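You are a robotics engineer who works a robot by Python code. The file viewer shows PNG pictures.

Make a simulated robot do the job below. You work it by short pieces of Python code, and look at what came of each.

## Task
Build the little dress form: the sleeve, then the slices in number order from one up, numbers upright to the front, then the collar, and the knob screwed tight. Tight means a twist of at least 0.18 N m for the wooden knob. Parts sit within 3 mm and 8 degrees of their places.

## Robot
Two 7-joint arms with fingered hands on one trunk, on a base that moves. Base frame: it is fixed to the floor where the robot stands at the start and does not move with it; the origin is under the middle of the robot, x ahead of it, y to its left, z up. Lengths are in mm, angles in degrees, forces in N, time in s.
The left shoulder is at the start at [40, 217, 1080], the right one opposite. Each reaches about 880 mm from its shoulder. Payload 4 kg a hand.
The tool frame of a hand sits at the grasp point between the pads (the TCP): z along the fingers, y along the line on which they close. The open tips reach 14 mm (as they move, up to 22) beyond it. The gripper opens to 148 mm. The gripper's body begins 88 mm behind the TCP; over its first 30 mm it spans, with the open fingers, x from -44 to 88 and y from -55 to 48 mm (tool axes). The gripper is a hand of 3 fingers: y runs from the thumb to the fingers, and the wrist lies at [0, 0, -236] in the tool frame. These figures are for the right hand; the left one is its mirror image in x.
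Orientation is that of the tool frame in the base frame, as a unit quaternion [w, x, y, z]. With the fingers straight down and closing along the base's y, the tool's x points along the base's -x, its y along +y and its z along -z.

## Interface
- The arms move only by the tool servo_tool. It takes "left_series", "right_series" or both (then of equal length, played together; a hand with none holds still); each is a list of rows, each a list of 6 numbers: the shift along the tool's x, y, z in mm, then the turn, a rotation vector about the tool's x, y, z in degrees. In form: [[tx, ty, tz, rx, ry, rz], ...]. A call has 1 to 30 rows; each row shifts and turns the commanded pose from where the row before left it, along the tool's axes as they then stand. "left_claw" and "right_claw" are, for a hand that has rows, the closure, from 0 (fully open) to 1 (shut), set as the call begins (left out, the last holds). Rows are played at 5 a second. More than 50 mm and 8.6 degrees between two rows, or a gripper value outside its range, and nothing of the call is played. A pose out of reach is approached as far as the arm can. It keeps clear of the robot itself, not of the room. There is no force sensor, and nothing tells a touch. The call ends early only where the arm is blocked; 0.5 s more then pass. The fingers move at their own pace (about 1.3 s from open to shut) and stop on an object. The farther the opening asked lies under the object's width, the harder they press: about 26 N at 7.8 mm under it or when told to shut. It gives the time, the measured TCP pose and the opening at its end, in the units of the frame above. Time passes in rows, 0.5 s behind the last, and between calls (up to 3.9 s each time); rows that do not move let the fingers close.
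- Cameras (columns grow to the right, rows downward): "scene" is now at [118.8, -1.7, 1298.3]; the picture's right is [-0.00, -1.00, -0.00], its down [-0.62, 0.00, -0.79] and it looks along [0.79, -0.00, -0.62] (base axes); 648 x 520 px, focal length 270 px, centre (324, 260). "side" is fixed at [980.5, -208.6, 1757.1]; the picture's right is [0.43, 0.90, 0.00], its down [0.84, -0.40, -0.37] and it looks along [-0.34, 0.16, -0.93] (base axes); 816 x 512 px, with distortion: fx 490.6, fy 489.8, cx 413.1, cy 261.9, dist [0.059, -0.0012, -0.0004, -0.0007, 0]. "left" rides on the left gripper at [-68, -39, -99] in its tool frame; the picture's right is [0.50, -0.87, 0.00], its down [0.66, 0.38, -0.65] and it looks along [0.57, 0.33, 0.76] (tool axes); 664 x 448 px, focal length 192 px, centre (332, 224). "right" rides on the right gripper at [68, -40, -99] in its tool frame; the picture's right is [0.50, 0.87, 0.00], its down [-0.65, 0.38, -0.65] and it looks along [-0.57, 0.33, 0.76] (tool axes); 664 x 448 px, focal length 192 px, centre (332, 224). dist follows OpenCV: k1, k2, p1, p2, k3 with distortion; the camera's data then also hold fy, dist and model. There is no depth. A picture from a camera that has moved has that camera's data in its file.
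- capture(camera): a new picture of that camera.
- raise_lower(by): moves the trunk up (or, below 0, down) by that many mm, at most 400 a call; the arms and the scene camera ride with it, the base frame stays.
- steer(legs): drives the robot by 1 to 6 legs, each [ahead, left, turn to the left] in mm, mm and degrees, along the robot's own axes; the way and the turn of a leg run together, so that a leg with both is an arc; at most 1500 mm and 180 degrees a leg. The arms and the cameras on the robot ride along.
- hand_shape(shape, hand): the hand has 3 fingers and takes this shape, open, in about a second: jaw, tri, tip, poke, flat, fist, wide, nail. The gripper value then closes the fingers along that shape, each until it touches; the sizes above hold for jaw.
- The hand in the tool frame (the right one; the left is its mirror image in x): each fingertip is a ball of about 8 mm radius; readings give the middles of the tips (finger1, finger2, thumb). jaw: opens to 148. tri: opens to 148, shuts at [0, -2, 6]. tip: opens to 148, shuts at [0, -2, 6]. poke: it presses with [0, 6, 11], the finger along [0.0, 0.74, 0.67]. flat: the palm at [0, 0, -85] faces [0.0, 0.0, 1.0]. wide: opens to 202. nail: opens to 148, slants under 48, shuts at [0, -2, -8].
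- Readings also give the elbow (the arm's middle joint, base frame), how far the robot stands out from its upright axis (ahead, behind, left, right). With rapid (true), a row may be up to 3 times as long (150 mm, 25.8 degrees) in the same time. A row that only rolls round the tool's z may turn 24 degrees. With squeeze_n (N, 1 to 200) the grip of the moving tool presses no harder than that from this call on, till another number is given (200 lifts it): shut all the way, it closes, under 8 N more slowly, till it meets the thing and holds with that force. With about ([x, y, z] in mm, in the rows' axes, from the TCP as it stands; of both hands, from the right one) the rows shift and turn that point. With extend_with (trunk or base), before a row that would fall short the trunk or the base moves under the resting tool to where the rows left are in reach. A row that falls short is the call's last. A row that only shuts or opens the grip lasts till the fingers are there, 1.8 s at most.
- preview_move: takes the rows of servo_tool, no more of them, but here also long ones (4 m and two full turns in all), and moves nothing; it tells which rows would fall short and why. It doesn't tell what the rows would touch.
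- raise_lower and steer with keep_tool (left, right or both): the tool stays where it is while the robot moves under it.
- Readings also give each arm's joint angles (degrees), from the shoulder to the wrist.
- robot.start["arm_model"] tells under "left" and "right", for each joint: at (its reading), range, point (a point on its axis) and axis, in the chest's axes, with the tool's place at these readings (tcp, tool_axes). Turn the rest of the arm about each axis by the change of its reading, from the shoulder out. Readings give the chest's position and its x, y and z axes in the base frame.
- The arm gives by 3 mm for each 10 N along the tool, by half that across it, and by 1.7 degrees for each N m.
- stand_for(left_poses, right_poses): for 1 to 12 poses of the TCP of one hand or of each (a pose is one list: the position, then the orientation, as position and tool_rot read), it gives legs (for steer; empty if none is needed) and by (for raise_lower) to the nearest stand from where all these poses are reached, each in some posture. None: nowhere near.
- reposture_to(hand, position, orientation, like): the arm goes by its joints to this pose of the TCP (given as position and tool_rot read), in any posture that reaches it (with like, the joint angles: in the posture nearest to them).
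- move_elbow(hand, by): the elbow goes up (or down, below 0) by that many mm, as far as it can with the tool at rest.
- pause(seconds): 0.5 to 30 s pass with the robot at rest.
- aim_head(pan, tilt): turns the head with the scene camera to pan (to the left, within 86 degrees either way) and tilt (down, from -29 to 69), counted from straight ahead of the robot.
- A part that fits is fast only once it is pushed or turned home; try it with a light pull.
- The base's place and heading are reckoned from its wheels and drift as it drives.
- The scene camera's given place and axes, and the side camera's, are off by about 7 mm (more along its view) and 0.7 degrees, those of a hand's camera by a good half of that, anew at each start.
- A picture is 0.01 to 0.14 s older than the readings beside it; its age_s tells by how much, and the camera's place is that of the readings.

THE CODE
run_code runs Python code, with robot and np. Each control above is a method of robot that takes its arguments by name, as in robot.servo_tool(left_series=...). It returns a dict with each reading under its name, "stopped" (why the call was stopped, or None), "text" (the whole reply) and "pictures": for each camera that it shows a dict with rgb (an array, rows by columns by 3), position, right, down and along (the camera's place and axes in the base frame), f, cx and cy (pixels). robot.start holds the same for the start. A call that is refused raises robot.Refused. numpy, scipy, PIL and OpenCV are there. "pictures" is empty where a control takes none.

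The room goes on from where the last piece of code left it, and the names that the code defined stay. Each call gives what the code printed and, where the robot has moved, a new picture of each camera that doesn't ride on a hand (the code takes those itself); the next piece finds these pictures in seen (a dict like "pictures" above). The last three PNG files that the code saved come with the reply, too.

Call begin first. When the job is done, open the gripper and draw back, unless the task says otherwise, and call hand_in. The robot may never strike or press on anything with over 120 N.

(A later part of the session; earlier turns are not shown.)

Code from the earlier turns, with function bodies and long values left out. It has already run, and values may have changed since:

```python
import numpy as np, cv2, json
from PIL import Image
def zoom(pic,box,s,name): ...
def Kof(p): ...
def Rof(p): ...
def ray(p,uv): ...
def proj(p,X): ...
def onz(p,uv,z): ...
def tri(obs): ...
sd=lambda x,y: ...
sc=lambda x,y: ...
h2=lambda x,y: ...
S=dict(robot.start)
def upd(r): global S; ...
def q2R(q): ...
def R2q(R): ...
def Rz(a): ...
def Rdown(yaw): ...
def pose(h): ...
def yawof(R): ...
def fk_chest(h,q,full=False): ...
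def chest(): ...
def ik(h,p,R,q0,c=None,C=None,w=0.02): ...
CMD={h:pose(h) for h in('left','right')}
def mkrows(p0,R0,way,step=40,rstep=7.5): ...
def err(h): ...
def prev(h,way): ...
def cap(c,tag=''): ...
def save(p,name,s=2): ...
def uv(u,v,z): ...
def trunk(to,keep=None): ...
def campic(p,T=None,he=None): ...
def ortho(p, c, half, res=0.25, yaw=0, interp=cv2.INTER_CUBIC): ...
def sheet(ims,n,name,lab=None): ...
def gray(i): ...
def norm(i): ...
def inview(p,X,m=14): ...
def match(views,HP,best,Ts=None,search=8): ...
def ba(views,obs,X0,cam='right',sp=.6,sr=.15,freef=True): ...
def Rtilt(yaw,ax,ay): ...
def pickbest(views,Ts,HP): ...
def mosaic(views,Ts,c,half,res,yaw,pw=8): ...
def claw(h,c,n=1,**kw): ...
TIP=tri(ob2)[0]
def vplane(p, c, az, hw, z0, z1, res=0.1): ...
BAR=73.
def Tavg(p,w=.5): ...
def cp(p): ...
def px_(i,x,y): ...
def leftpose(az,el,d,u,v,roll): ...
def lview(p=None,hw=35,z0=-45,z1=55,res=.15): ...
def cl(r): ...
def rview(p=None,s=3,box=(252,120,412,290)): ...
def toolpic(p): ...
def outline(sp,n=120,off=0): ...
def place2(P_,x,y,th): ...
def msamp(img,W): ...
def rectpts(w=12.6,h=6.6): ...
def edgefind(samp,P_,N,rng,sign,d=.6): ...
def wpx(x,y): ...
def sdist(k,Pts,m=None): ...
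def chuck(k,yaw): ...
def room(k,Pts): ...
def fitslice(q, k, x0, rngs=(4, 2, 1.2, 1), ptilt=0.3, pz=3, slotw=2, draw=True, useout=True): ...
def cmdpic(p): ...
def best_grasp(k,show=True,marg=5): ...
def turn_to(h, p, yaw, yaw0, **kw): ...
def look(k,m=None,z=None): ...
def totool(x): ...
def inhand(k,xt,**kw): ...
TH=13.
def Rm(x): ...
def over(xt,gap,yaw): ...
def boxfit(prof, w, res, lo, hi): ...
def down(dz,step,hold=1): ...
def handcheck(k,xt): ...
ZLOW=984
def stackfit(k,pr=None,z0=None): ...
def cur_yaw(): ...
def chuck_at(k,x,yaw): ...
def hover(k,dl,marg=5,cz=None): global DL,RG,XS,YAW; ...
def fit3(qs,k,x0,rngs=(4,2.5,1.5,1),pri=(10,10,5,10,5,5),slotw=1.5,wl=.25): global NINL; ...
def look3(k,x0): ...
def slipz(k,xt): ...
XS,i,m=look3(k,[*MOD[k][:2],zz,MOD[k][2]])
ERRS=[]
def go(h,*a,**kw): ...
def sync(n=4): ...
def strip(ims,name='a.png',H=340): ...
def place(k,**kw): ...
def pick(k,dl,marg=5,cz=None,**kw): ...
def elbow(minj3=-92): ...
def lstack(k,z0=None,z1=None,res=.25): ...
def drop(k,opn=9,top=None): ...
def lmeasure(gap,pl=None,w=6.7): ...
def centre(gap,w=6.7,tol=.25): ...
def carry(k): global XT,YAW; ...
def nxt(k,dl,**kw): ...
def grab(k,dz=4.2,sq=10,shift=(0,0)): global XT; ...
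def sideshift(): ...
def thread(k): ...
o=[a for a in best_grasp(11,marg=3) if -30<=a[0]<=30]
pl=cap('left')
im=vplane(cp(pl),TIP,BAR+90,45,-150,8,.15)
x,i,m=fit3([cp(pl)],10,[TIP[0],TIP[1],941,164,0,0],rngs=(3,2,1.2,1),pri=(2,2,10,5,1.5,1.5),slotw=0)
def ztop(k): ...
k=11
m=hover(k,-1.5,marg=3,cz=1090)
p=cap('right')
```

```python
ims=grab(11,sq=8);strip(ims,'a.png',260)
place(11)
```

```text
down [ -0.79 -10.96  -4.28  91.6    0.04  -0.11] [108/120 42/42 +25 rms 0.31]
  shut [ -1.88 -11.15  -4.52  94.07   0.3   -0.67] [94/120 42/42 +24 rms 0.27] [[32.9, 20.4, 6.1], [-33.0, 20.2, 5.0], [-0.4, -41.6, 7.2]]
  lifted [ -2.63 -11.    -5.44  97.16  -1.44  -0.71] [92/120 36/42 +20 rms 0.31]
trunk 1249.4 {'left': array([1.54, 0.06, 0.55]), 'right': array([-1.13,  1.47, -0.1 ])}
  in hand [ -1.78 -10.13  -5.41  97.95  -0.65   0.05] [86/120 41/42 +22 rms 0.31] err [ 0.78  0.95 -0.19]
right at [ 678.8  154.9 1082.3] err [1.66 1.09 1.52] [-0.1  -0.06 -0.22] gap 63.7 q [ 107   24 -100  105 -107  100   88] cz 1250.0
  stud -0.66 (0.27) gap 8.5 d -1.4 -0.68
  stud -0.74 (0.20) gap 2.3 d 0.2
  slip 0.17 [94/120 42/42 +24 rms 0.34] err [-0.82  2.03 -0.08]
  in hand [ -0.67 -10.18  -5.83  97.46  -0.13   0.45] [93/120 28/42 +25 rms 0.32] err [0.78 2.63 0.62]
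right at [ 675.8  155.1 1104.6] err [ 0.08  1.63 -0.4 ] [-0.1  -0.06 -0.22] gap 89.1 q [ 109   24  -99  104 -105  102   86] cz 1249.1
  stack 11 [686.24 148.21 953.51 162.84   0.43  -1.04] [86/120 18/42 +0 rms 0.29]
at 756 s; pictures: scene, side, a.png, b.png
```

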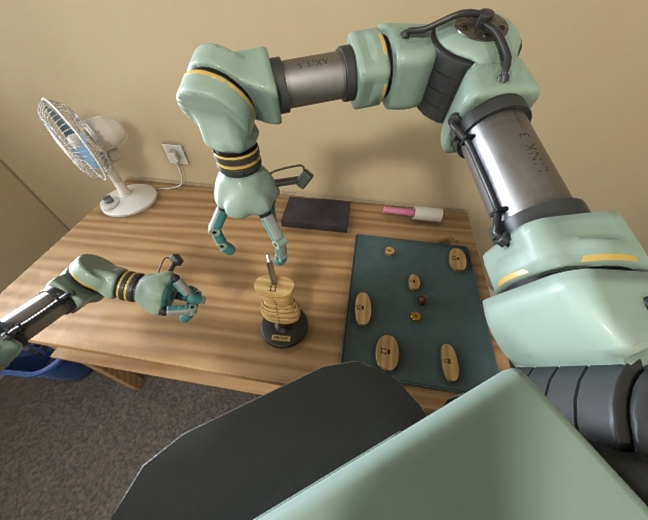

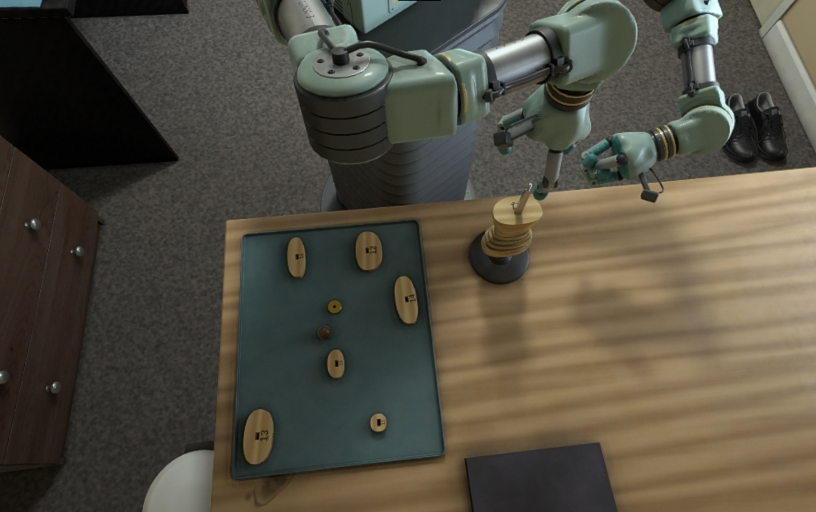

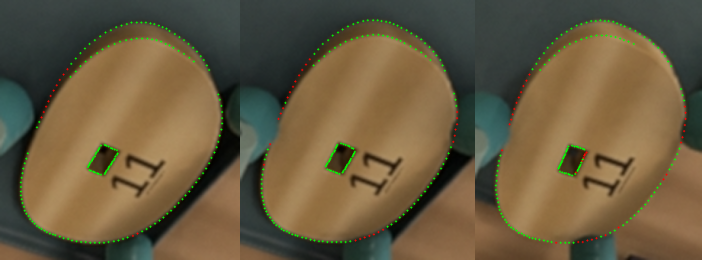

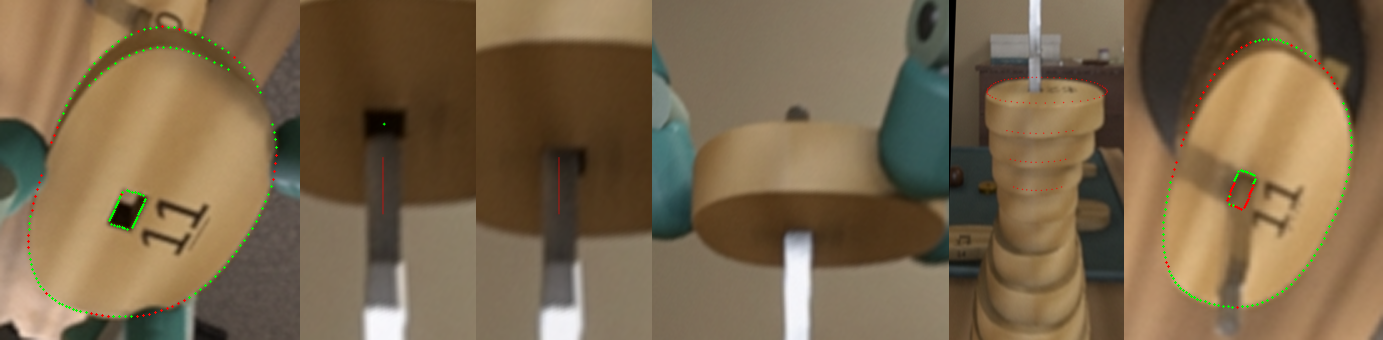

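```python
def ztop(k): return 954.+TH*(k-11)
nxt(12,180,sq=8)
go('right',[660,20,1110],cur_yaw(),quiet=True);elbow()
pick(13,181,marg=4,cz=1080,sq=8)
```

```text
right at [ 555.5 -115.5  800.7] err [ 0.36 -0.36  0.7 ] [-0.09  0.13 -0.26] gap 82.0 q [  74   64 -124  132 -152   73    7] cz 1253.7
  seen [ 557.19 -112.22  764.52   69.17   -0.01    0.06] [115/120 42/42 +18 rms 0.21] map [ 556.49 -111.59   69.28]
  seen [ 556.57 -112.2   765.36   68.88    0.01    0.11] [114/120 42/42 +23 rms 0.22]
  down [ -0.14  -2.9   -4.4  -90.09   0.07  -0.12] [106/120 42/42 +25 rms 0.26]
  shut [  0.76  -5.27  -4.88 -91.59   0.74  -0.55] [92/120 42/42 +25 rms 0.24] [[32.2, 20.0, 6.4], [-31.8, 20.3, 4.4], [0.5, -43.0, 5.8]]
  lifted [  1.51  -5.42  -5.3  -92.96  -0.87   0.15] [89/120 42/42 +19 rms 0.30]
  in hand [  1.4   -4.79  -5.53 -94.04  -1.46  -0.49] [89/120 39/42 +11 rms 0.34] err [ 0.53 -0.08  0.74]
right at [ 692.2  148.2 1080.6] err [ 1.64 -0.02 -0.3 ] [-0.11 -0.23 -0.2 ] gap 64.6 q [ 113   24 -110  103  -99   90 -105] cz 1253.2
  stud -0.84 (0.22) gap 6.2 d 0.5
  stud -0.84 (0.20) gap 3.5 d 0.88 -0.32
  slip 0.37 [77/120 30/42 +15 rms 0.39] err [ 1.16 -0.43 -0.4 ]
  in hand [  1.18  -4.73  -4.7  -93.11  -2.38   0.66] [77/120 8/42 +23 rms 0.33] err [ 0.76  0.57 -1.3 ]
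right at [ 693.   147.2 1105.3] err [ 1.86 -0.23  0.3 ] [-0.11 -0.23 -0.2 ] gap 89.0 q [ 116   24 -110  102  -96   92 -107] cz 1253.6
  stack 12 [685.28 149.7  969.21 164.51  -0.07  -0.06] [73/120 25/42 +0 rms 0.29]
trunk 1080.9 {'left': array([ 1.34, -0.54,  0.55]), 'right': array([ 1. , -0.9, -0.7])}
right at [ 818.1 -455.6  798.6] err [-0.4  -1.77 -1.4 ] [-0.04 -0.22  0.08] gap 75.6 q [  96   66 -118   40  -99   93 -110] cz 1080.9
  seen [ 818.55 -446.21  764.74   66.78   -0.04    0.08] [114/120 42/42 +18 rms 0.30] map [ 820.09 -447.19   66.66]
  seen [ 818.56 -447.37  764.06   67.22   -0.07    0.05] [111/120 42/42 +23 rms 0.35]
  down [  0.3   -6.73  -4.84 -90.46   0.08  -0.01] [97/120 42/42 +26 rms 0.31]
  shut [ -0.34  -4.32  -4.61 -85.25   1.05   0.26] [98/120 41/42 +24 rms 0.31] [[32.2, 19.9, 5.2], [-35.2, 20.6, 5.2], [-0.3, -38.2, 5.8]]
  lifted [ -0.45  -5.37  -5.03 -85.1    1.04   0.56] [105/120 40/42 +23 rms 0.31]
at 822 s; pictures: scene, side, b.png, a.png
```

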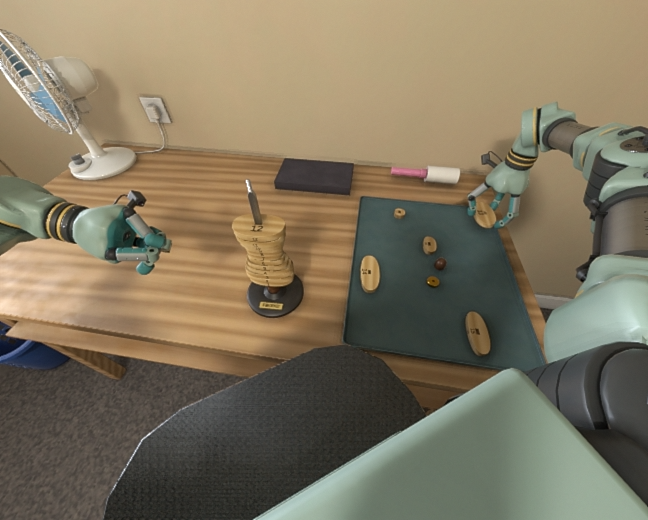

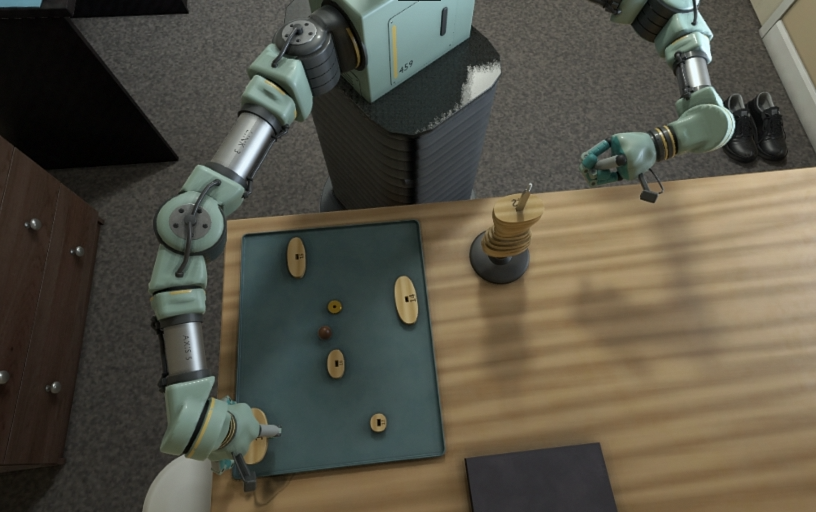

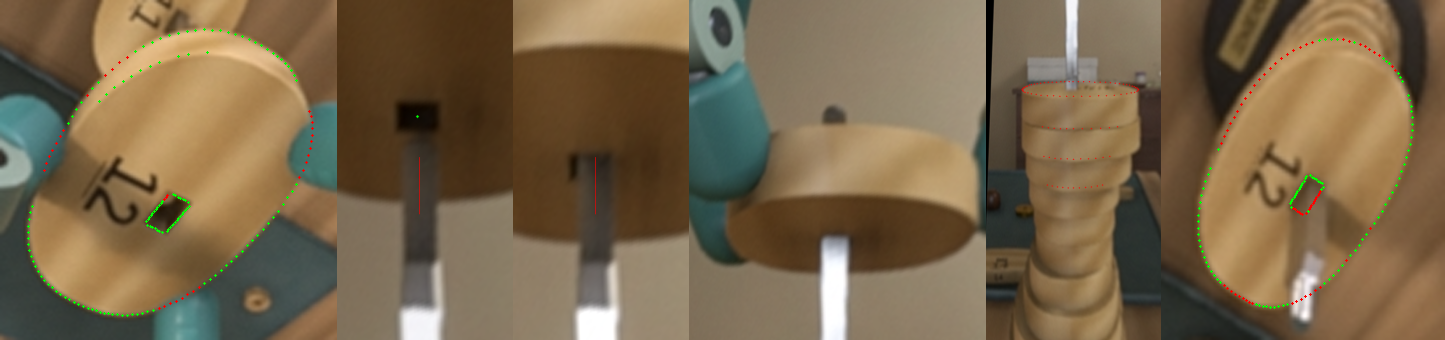

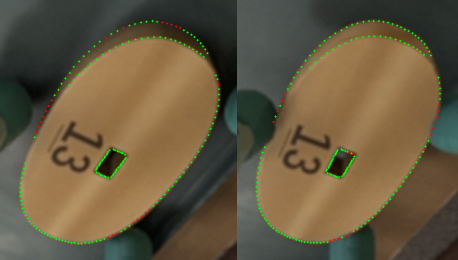

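```python
def ztop(k): return 967.5+TH*(k-12)
def drop(k,opn=9,top=None):
    top=top or ztop(k-1)
    zl=max(ZLOW,top+max(TH-XT[2],17.5)+2.5-np.mean(ERRS[-3:],0)[2]*.5)
    if CMD['right'][0][2]>zl: go('right',[*CMD['right'][0][:2],zl],step=4,hold=1,quiet=True)
    a=lview(None,45,top-TIP[2]-25,top-TIP[2]+45,.25)
    claw('right',cl(RG+opn),4)
    go('right',[*CMD['right'][0][:2],1105],step=20,hold=2)
    m=stackfit(k,z0=ztop(k));return [a,lstack(k),m]
place(13)
go('right',[660,20,1110],cur_yaw(),quiet=True);elbow()
pick(14,-1,marg=4,sq=8)
```

```text
trunk 1243.9 {'left': array([ 0.14, -1.04, -1.75]), 'right': array([ 0.08, -3.06, -2.  ])}
  in hand [ -0.99  -5.4   -4.73 -85.08  -0.74   0.75] [94/120 26/42 +24 rms 0.35] err [ 1.4  -1.76 -0.62]
right at [ 689.8  143.3 1078.5] err [-0.41 -1.69 -1.6 ] [-0.03 -0.16 -0.  ] gap 62.2 q [ 109   25 -105  104 -104   96  -97] cz 1249.2
  stud 0.06 (0.22) gap 5.5 d 0.8 -0.4
  stud 0.06 (0.22) gap 4.0 d -0.4
  slip -0.01 [96/120 27/42 +18 rms 0.37] err [ 0.11 -2.74 -1.4 ]
  in hand [ -0.58  -5.41  -5.25 -85.88   1.18   0.6 ] [88/120 14/42 +23 rms 0.35] err [ 0.91 -2.04  0.1 ]
right at [ 691.8  143.2 1105. ] err [ 0.51 -2.84  0.  ] [-0.03 -0.16 -0.  ] gap 85.8 q [ 112   25 -104  102 -102   98 -100] cz 1249.2
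  stack 13 [685.95 148.58 977.75 162.47  -0.    -0.05] [97/120 21/42 +0 rms 0.33]
right at [698.4 -74.6 802.2] err [-0.35 -0.51  2.2 ] [ 0.19 -0.26 -0.2 ] gap 69.4 q [  61   55  -90  106 -138   85  152] cz 1247.8
  seen [694.95 -79.29 763.15  74.36   0.01  -0.04] [118/120 42/42 +13 rms 0.22] map [695.04 -79.86  74.51]
  seen [694.43 -79.13 764.24  74.26  -0.01  -0.11] [112/120 42/42 +19 rms 0.23]
  down [-0.96 -7.74 -4.05 90.88  0.04 -0.11] [117/120 42/42 +23 rms 0.24]
  shut [-1.48 -7.51 -3.77 91.11  1.16 -0.34] [100/120 42/42 +22 rms 0.25] [[26.5, 16.5, 4.9], [-26.1, 16.9, 4.1], [0.1, -36.4, 5.9]]
  lifted [-1.73 -7.33 -4.18 92.14  0.96 -0.44] [95/120 42/42 +17 rms 0.28]
at 876 s; pictures: scene, side, b.png, a.png
```

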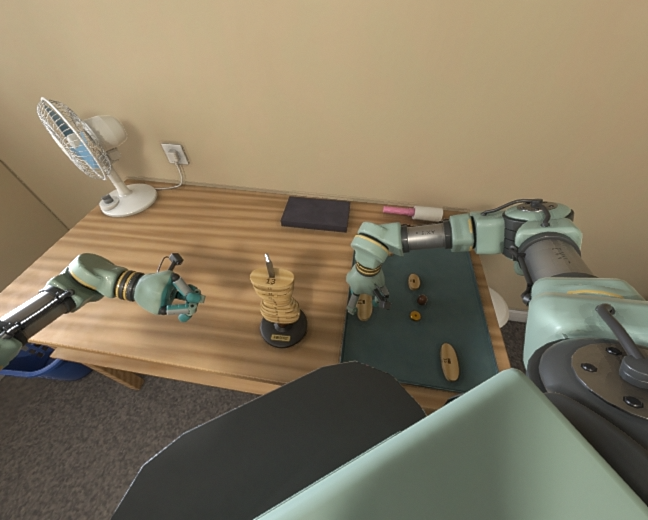

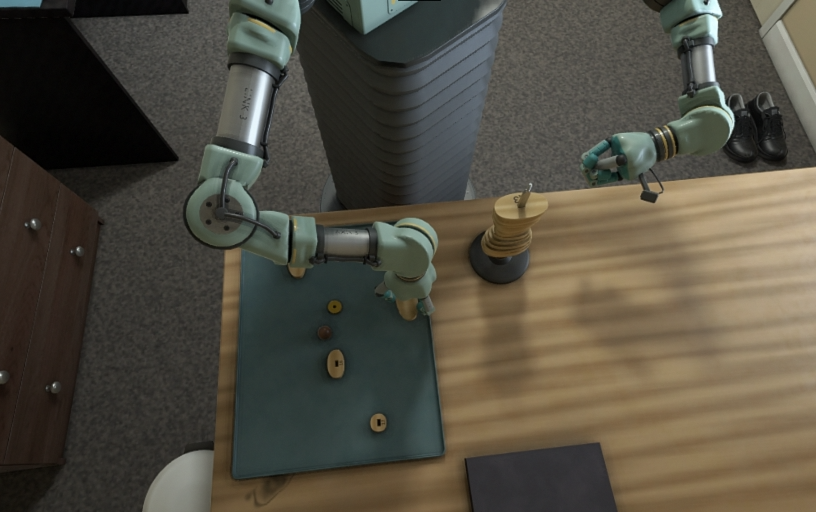

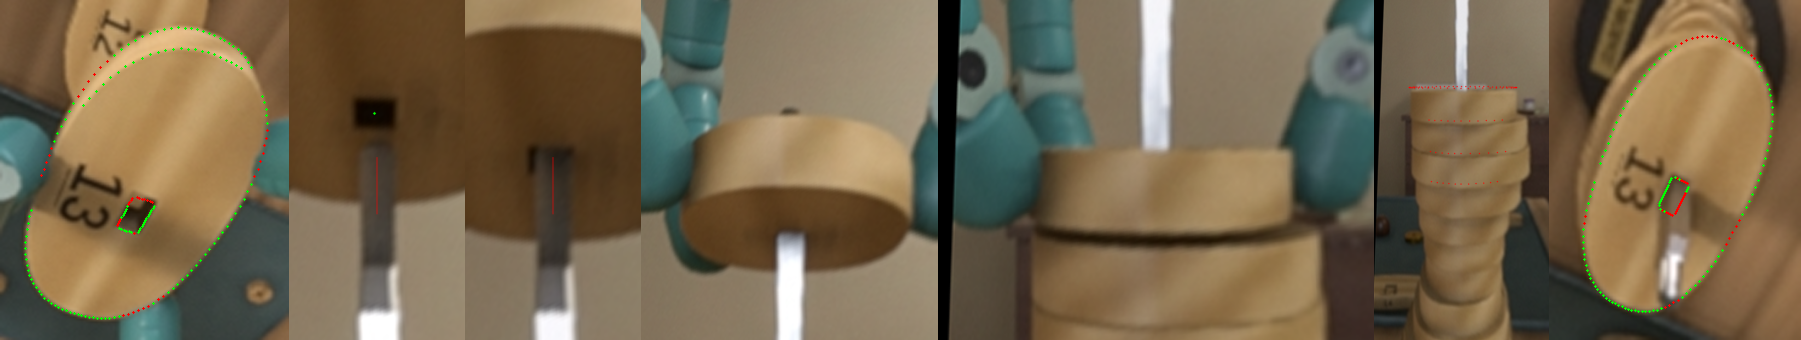

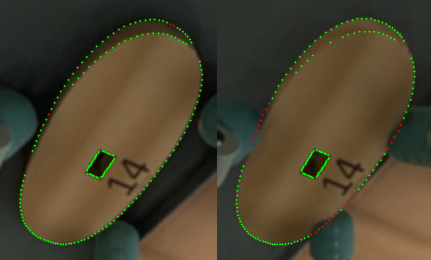

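```python
def ztop(k): return 979.7+TH*(k-13)
place(14)
go('right',[660,20,1110],cur_yaw(),quiet=True);elbow()
pick(15,180,marg=5,sq=7)
```

```text
in hand [-1.34 -7.31 -4.17 92.26  0.51  0.25] [88/120 42/42 +20 rms 0.37] err [ 0.28 -0.87  0.32]
right at [ 680.5  151.2 1080.7] err [ 1.39 -0.39  1.16] [ 0.09  0.07 -0.11] gap 54.9 q [ 101   26  -92  105 -115  110   78] cz 1246.3
  stud -0.96 (0.20) gap 6.1 d -1.0 -0.18
  stud -1.04 (0.17) gap 3.7 d 0.72 -0.22
  slip -0.30 [87/120 42/42 +16 rms 0.36] err [ 0.71 -1.16  1.16]
  in hand [-0.96 -7.23 -4.19 92.25  0.28  0.04] [93/120 32/42 +17 rms 0.35] err [-0.29  0.14  0.36]
right at [ 678.3  150.8 1106.8] err [-0.69 -1.26  1.8 ] [ 0.    0.   -0.11] gap 79.4 q [ 104   25  -91  104 -113  112   77] cz 1246.9
  stack 14 [685.8  147.12 993.24 162.01   0.93  -0.59] [84/120 20/42 +0 rms 0.39]
right at [ 503.2 -265.8  799.1] err [ 0.53 -1.81 -0.9 ] [ 0.11 -0.02 -0.23] gap 61.0 q [  76   93 -131  130 -148   59  -20] cz 1247.7
  seen [ 506.54 -254.74  765.83   72.22   -0.05    0.11] [114/120 42/42 +13 rms 0.27] map [ 505.44 -255.19   72.52]
  seen [ 507.14 -255.23  765.35   72.03   -0.05    0.15] [116/120 42/42 +17 rms 0.29]
  down [  0.74  -8.55  -3.88 -90.16   0.13  -0.16] [110/120 42/42 +25 rms 0.34]
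  shut [  0.82  -9.59  -3.82 -90.83   2.11  -0.87] [92/120 42/42 +23 rms 0.26] [[23.8, 14.4, 4.9], [-23.9, 13.6, 5.4], [-0.6, -32.3, 6.1]]
  lifted [  0.63  -9.88  -3.65 -91.46   2.79  -4.52] [71/120 42/42 +0 rms 0.32]
at 923 s; pictures: scene, side, b.png, a.png
```

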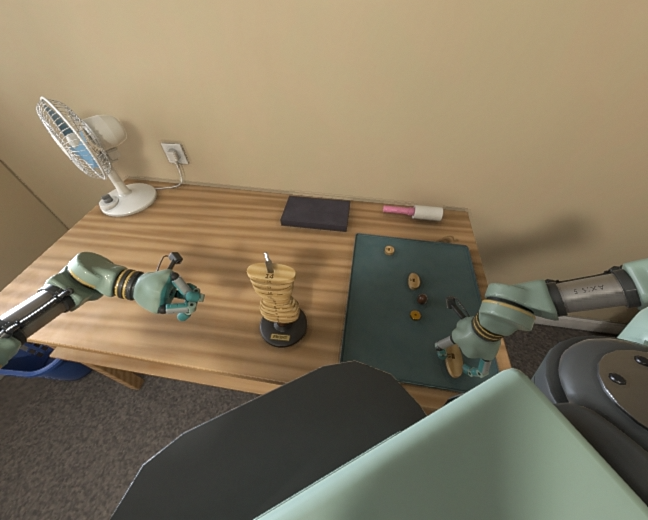

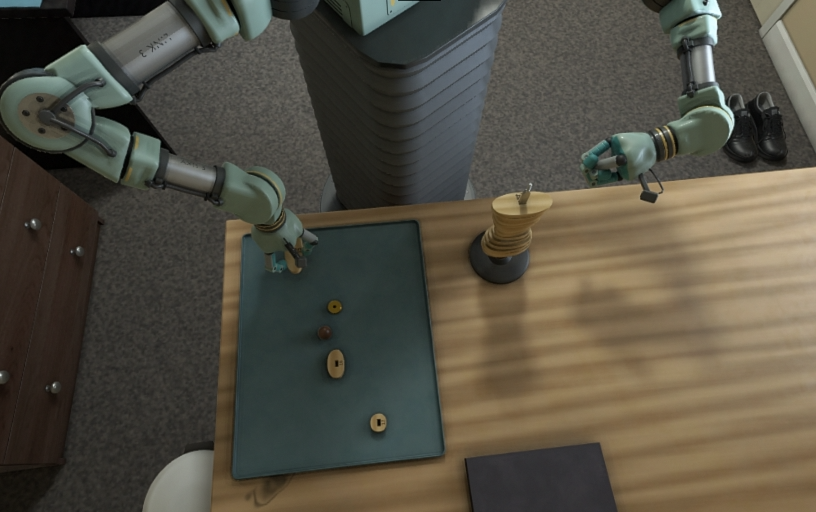

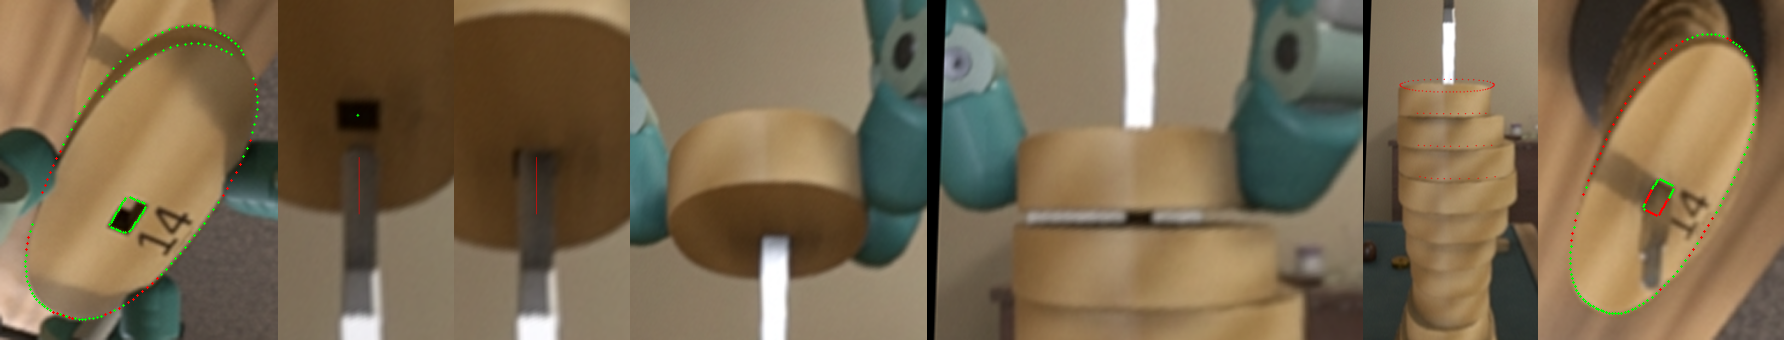

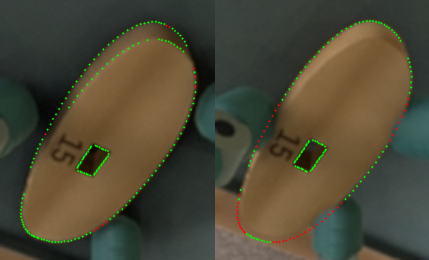

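```python
go('right',[CMD['right'][0][0],CMD['right'][0][1],850],quiet=True)
go('right',[720,-280,860],hold=2,quiet=True)
x,i,m=fit3([toolpic(cap('right'))],15,[.8,-9.6,-3.9,-91,1,0],rngs=(3,2,1.5,1));print(x,i);XT=x
strip(m)
```

```text
[  0.9   -9.72  -4.06 -91.09   1.08  -0.44] [95/120 42/42 +8 rms 0.31]
at 926 s; pictures: scene, side, a.png
```

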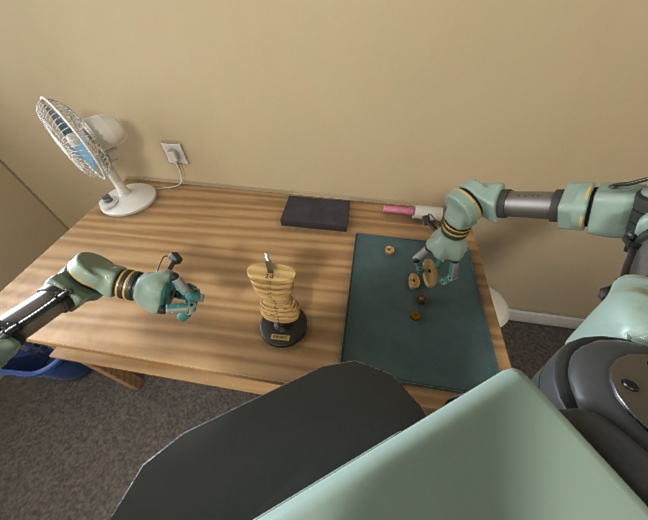

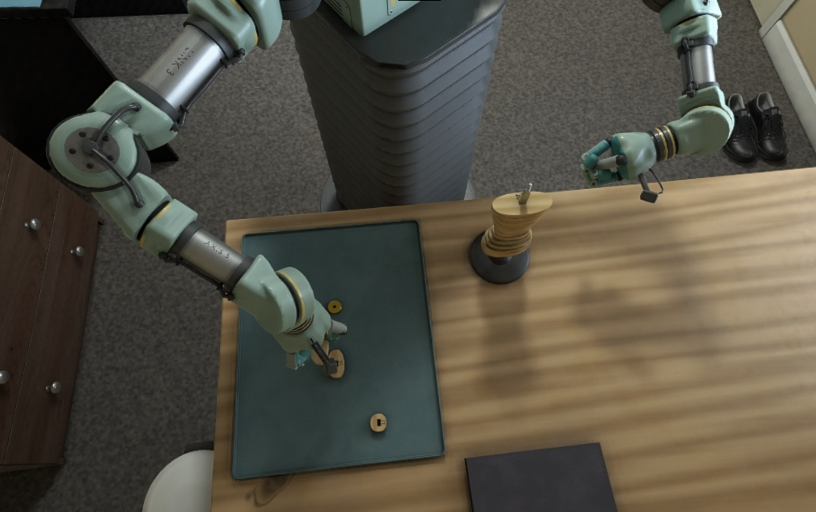

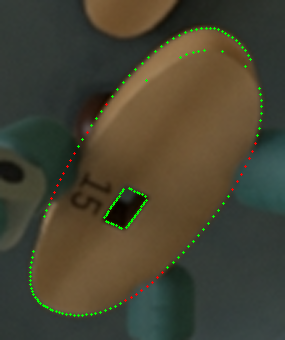

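```python
place(15)
go('right',[660,20,1110],cur_yaw(),quiet=True);elbow()
pick(16,0,marg=5,sq=7)
```

```text
in hand [  0.85  -9.66  -4.58 -91.34   2.17  -0.94] [86/120 42/42 +1 rms 0.22] err [-0.71  0.01 -0.76]
right at [ 696.5  146.6 1079.1] err [ 1.31  0.54 -0.63] [ 0.05 -0.25 -0.19] gap 46.1 q [ 103   27  -96  102 -111  105 -108] cz 1249.3
  stud -0.66 (0.25) gap 6.5 d 0.8 -0.38
  stud -0.66 (0.19) gap 3.3 d 0.7 -0.4
  slip 0.39 [74/120 42/42 +4 rms 0.33] err [-0.43  0.73 -0.93]
  in hand [  0.88  -9.09  -4.66 -91.76  -1.21  -1.33] [81/120 15/42 +16 rms 0.34] err [ 0.17  1.03 -1.23]
right at [ 695.7  147.1 1104. ] err [-0.63  1.93 -1.  ] [ 0.05 -0.25 -0.19] gap 68.2 q [ 106   26  -96  101 -109  106 -109] cz 1249.3
  stack 15 [ 686.61  147.06 1006.43  163.14   -1.44   -0.69] [96/120 25/42 +0 rms 0.36]
right at [ 757.3 -261.1  799.6] err [-0.92 -0.13 -0.4 ] [ 0.11 -0.02 -0.12] gap 51.6 q [  46   66  -67   84 -129   83  117] cz 1250.9
  seen [ 758.78 -263.99  764.21   69.95    0.04   -0.09] [119/120 42/42 +26 rms 0.27] map [ 757.35 -263.45   70.78]
  seen [ 758.32 -265.14  764.49   69.78    0.02   -0.1 ] [113/120 42/42 +31 rms 0.26]
  down [-0.51 -2.68 -4.44 90.21  0.06 -0.14] [118/120 42/42 +30 rms 0.29]
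  shut [-1.18 -2.82 -4.44 93.52  1.77 -1.05] [91/120 42/42 +30 rms 0.22] [[21.6, 10.8, 5.1], [-22.7, 13.6, 6.1], [-0.3, -27.3, 5.7]]
  lifted [-0.95 -1.24 -4.94 90.96  0.78 -0.92] [91/120 42/42 +23 rms 0.23]
at 977 s; pictures: scene, side, b.png, a.png
```

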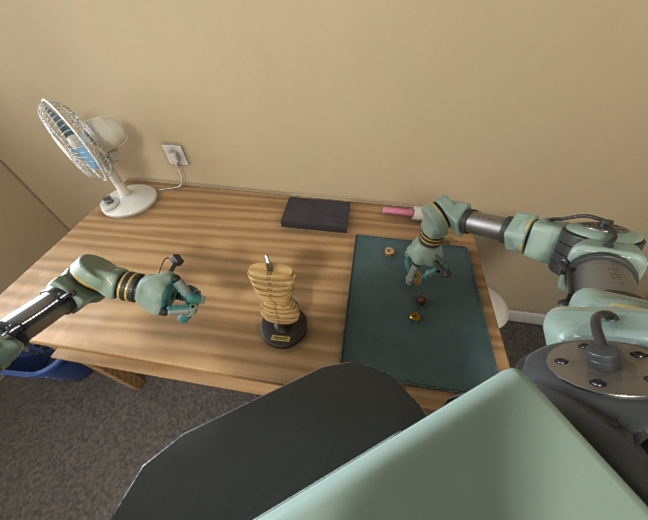

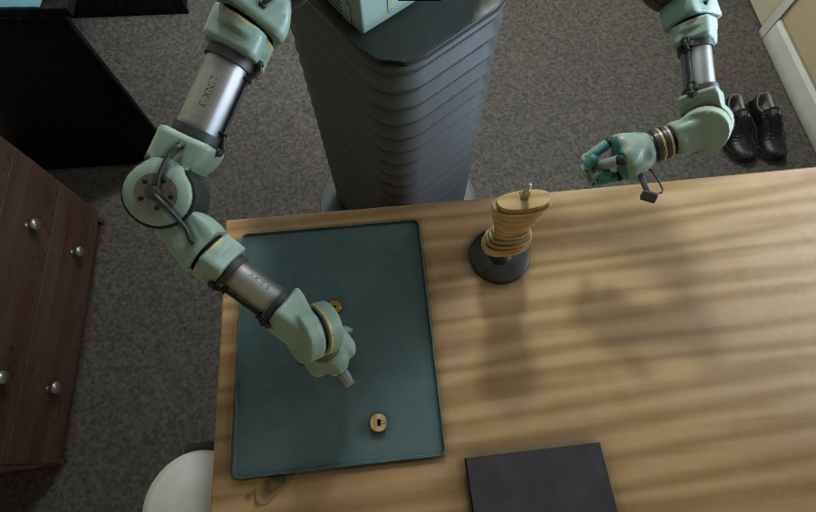

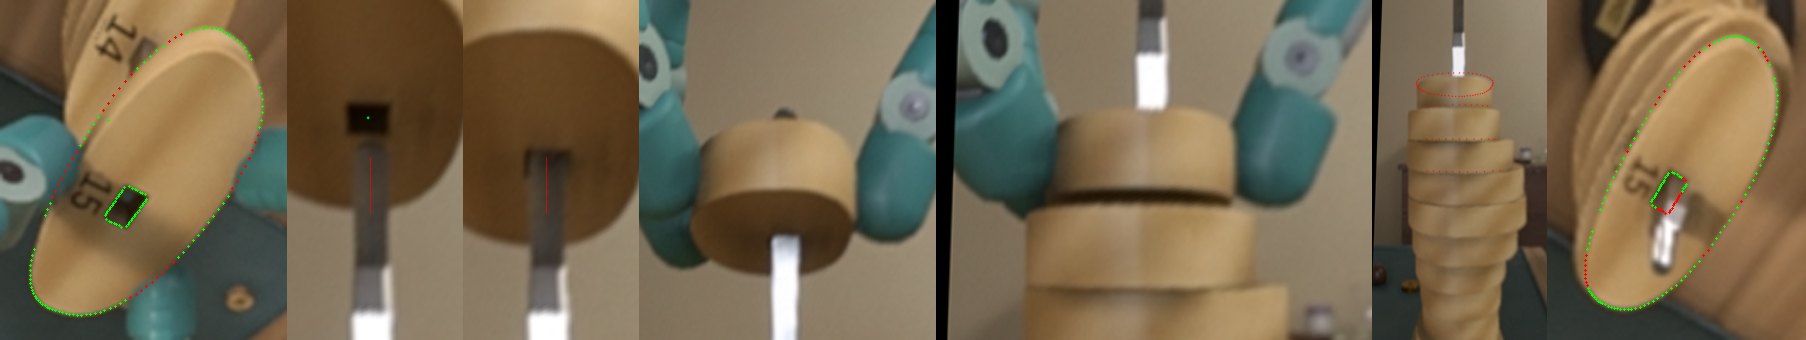

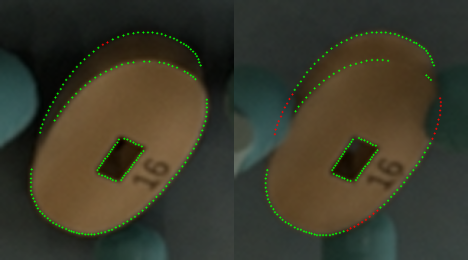

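```python
def ztop(k): return 1006.2+TH*(k-15)
place(16)
go('right',[660,20,1110],cur_yaw(),quiet=True);elbow()
pick(17,0,marg=6,cz=1110,sq=7)
```

```text
in hand [-0.7  -0.77 -5.45 89.09  0.47 -1.73] [75/120 36/42 +32 rms 0.24] err [ 0.27  0.07 -0.49]
right at [ 685.2  148.7 1081.6] err [ 0.19 -0.22  0.8 ] [-0.33  0.07 -0.01] gap 37.1 q [  92   24  -80  104 -131  127   66] cz 1250.6
  stud -0.96 (0.31) gap 8.2 d -0.72 -0.9 -0.8 0.2
  stud -0.96 (0.29) gap 3.5 d 0.2
  slip 0.90 [75/120 35/42 +31 rms 0.35] err [-1.91  0.5   1.7 ]
  in hand [-0.68 -1.45 -2.76 89.25  2.74 -3.43] [79/120 28/42 +31 rms 0.37] err [ 0.09 -0.2   0.4 ]
Traceback (most recent call last):
  File "code69", line 3, in <module>
    place(16)
    ~~~~~^^^^
  File "code48", line 37, in place
    m=carry(k);ims=[m]+thread(k)+drop(k,**kw);strip(ims,'b.png')
                       ~~~~~~^^^
  File "code58", line 20, in thread
    if x[2]-XT[2]>2.2: strip(ims+[m]);raise RuntimeError('caught at the taper')
                                      ^^^^^^^^^^^^^^^^^^^^^^^^^^^^^^^^^^^^^^^^^
RuntimeError: caught at the taper
at 1000 s; pictures: scene, side, a.png
```

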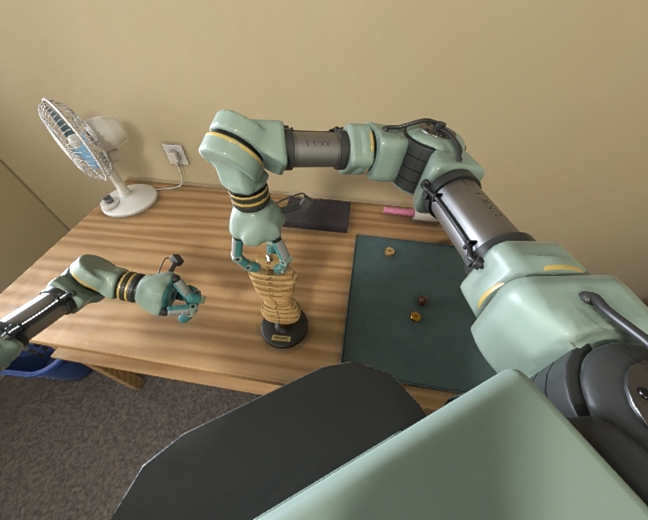

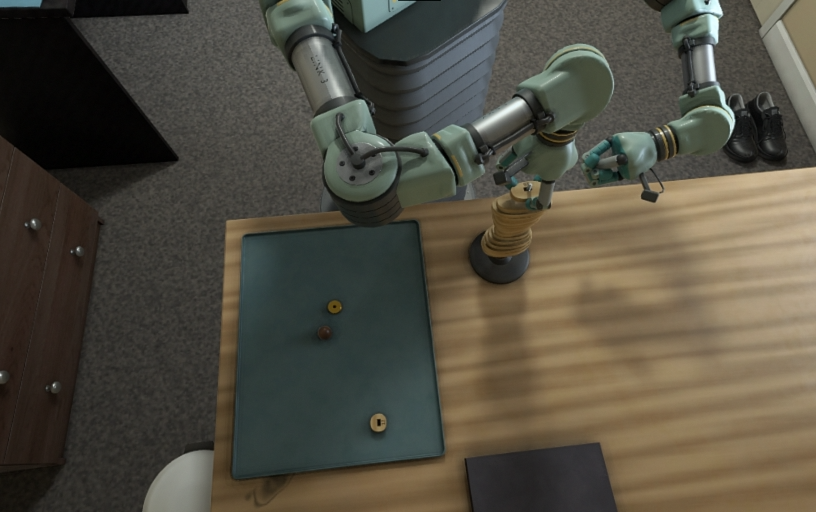

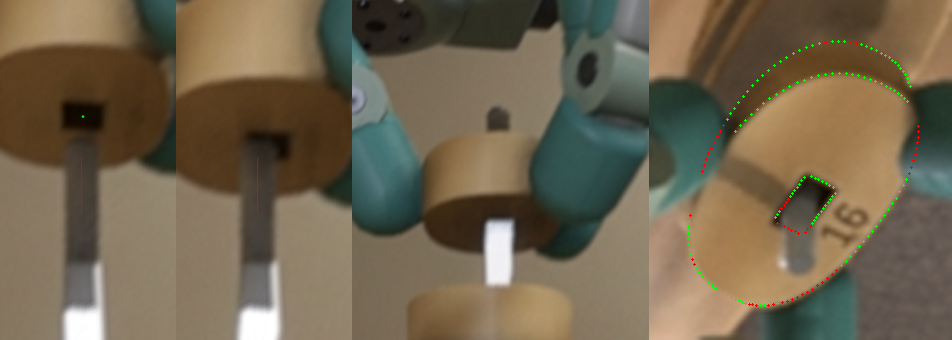

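```python
print(CMD['right'][0])
down(6,2);x,m=handcheck(16,[-0.68,-1.45,-2.76,89.25,2.7,-3.4])
if x[2]<-1:
    XT=x;ims=drop(16);strip([m]+ims,'b.png')
```

```text
[ 683.51  149.7  1040.3 ]
  in hand [-0.74 -1.35 -2.3  90.7   1.8  -3.28] [84/120 20/42 +31 rms 0.29] err [ 0.49  0.7  -0.6 ]
right at [ 683.6  147.9 1105.4] err [ 0.09 -1.8   0.4 ] [-0.17  0.04 -0.33] gap 61.2 q [  95   24  -80  103 -129  128   65] cz 1249.2
  stack 16 [ 685.7   149.19 1018.83  164.21    0.73    1.1 ] [65/120 13/42 +4 rms 0.37]
at 1007 s; pictures: scene, side, b.png
```

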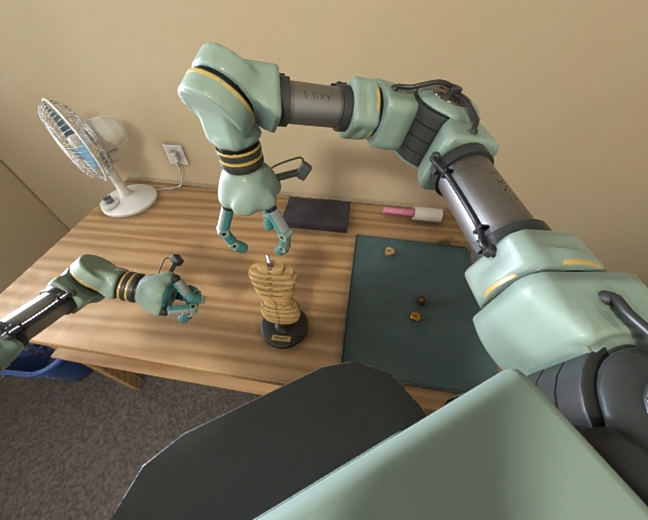

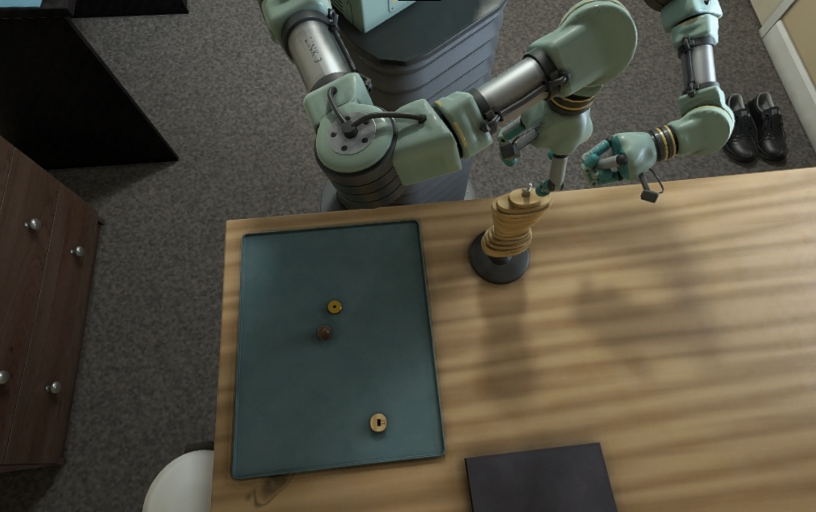

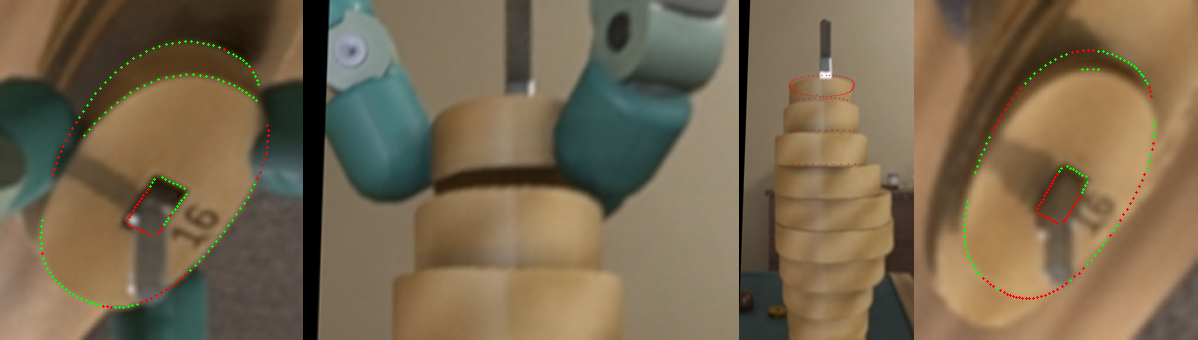

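```python
go('right',[660,20,1110],cur_yaw(),quiet=True);elbow()
pick(17,0,marg=6,cz=1110,sq=8)
m=carry(17);d,zh,im=centre(7,tol=.6);strip([m,im,lview(None,35,-45,35,.2)],'b.png')
```

```text
elbow [620.2, -263.3, 1333.0] [ 109.   46.  -95.  121. -111.  111.   70.] [-1.8 -0.8 -0.3]
trunk 1113.1 {'left': array([ 0.04, -1.44,  2.25]), 'right': array([-2.3 , -0.84,  0.4 ])}
right at [ 896.  -234.4  801.3] err [-0.33 -2.29  1.3 ] [-0.02 -0.11 -0.21] gap 43.3 q [  84   51  -95   52 -116   96   99] cz 1113.1
  seen [ 897.01 -229.26  763.63   67.45    0.01   -0.08] [112/120 42/42 +31 rms 0.32] map [ 896.26 -232.28   68.07]
  seen [ 898.03 -230.12  763.28   67.94   -0.01   -0.09] [120/120 42/42 +36 rms 0.30]
  down [ 0.21 -0.27 -4.18 89.55  0.03 -0.12] [119/120 41/42 +39 rms 0.32]
  shut [ 0.07  1.96 -3.75 91.94 -0.21 -1.45] [80/120 41/42 +25 rms 0.24] [[20.1, 11.0, 5.4], [-19.5, 10.5, 4.7], [-0.1, -21.5, 5.9]]
  lifted [-0.07  2.51 -4.43 93.35 -0.69 -2.12] [78/120 41/42 +26 rms 0.22]
trunk 1247.1 {'left': array([-0.46, -1.34, -0.25]), 'right': array([-2.74, -0.62,  0.5 ])}
  in hand [ 1.08  2.23 -5.04 92.38 -0.23 -2.07] [78/120 37/42 +32 rms 0.26] err [-0.07 -0.56 -0.99]
right at [ 686.8  147.6 1081.2] err [-0.6   1.31  0.77] [ 0.1  -0.18 -0.16] gap 29.6 q [ 103   25  -95  103 -113  109   76] cz 1246.0
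  stud -0.26 (0.31) gap 8.5 d -0.2
at 1042 s; pictures: scene, side, a.png, b.png
```

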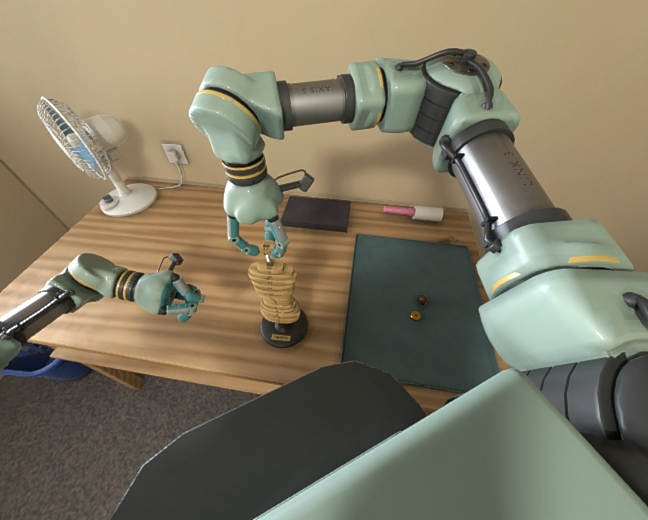

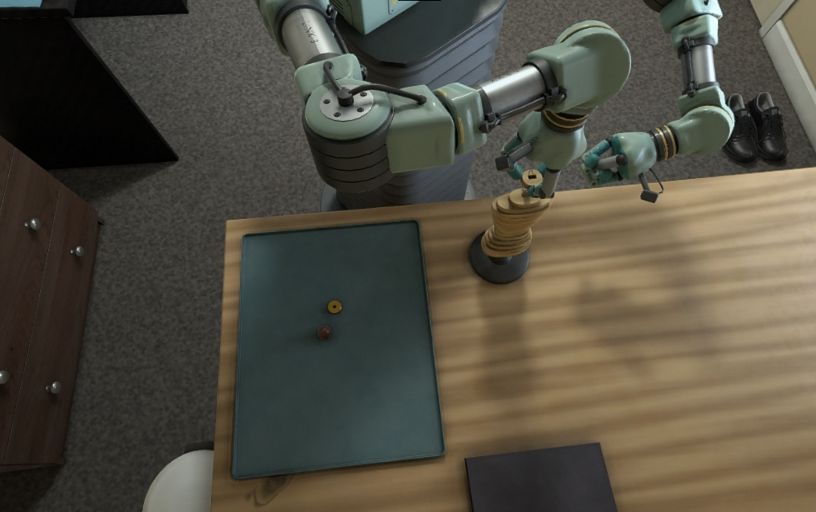

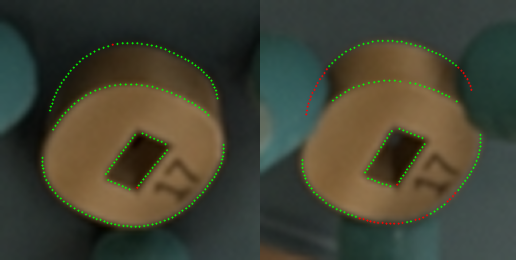

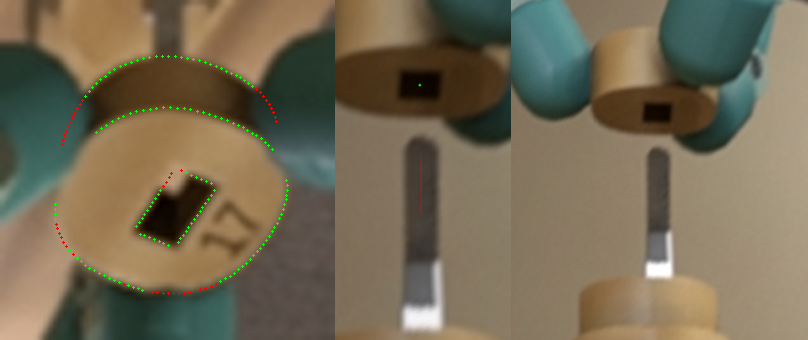

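```python
k=17
down(zh-4,1.5,2);d,zh,im=centre(4,tol=.5)
down(zh-2,1,2);d,zh,im=centre(2.5,tol=.5);ims=[im]
down(zh+3,1);ims.append(lmeasure(-3)[-1]);s,m=slipz(k,XT)
if s<.8:
    down(14,3,0);down(CMD['right'][0][2]-(ztop(16)+21.5),1.5);x,m=handcheck(k,XT);ims+=[m,lview(None,35,-55,15,.2)];print(CMD['right'][0])
strip(ims)
```

```text
stud -0.26 (0.31) gap 4.0 d -0.38
  stud -0.24 (0.33) gap 2.2 d -0.68 -0.62 0.2
  slip -0.14 [70/120 37/42 +28 rms 0.30] err [-1.36  0.22  1.17]
  in hand [ 1.13  1.25 -4.05 91.63  0.97 -2.47] [72/120 28/42 +29 rms 0.33] err [-1.06  2.02 -0.6 ]
[ 686.46  146.58 1040.7 ]
at 1054 s; pictures: scene, side, a.png
```

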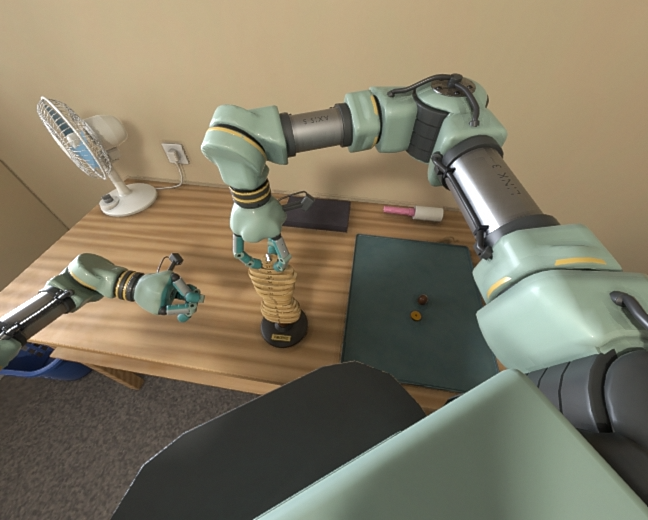

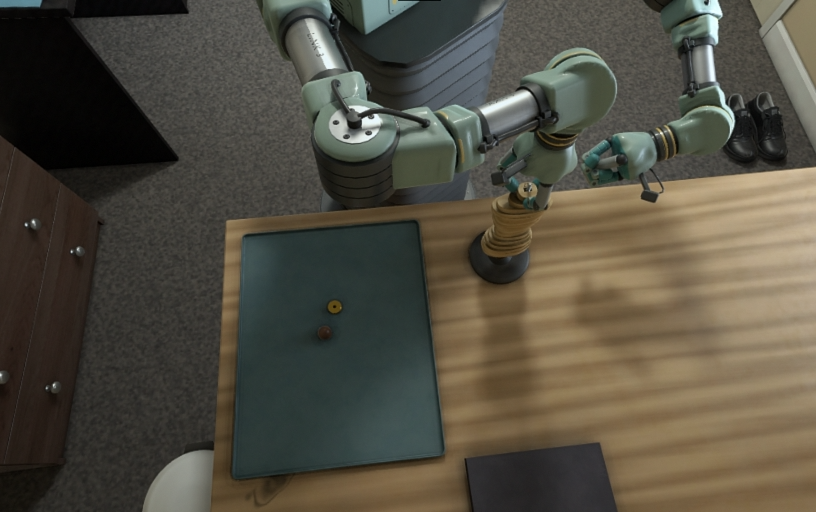

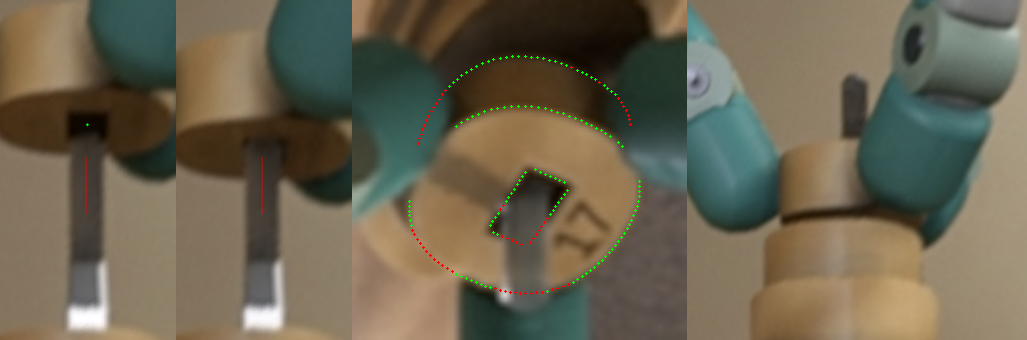

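```python
down(2,1);claw('right',cl(34),4)
go('right',[*CMD['right'][0][:2],1075],step=10,hold=2)
pr=cap('right');m=stackfit(17,pr,z0=1032)
strip([m,rview(pr,6,(292,140,372,240)),lview(None,35,-55,15,.12)],H=560)
```

```text
right at [ 685.7  145.6 1074.8] err [-0.76 -0.98 -0.2 ] [ 0.1  -0.18 -0.16] gap 52.1 q [ 102   25  -95  103 -113  108   77] cz 1247.3
  stack 17 [ 686.38  149.5  1030.47  163.29    0.35   -0.2 ] [69/120 28/42 +32 rms 0.34]
at 1059 s; pictures: scene, side, a.png
```

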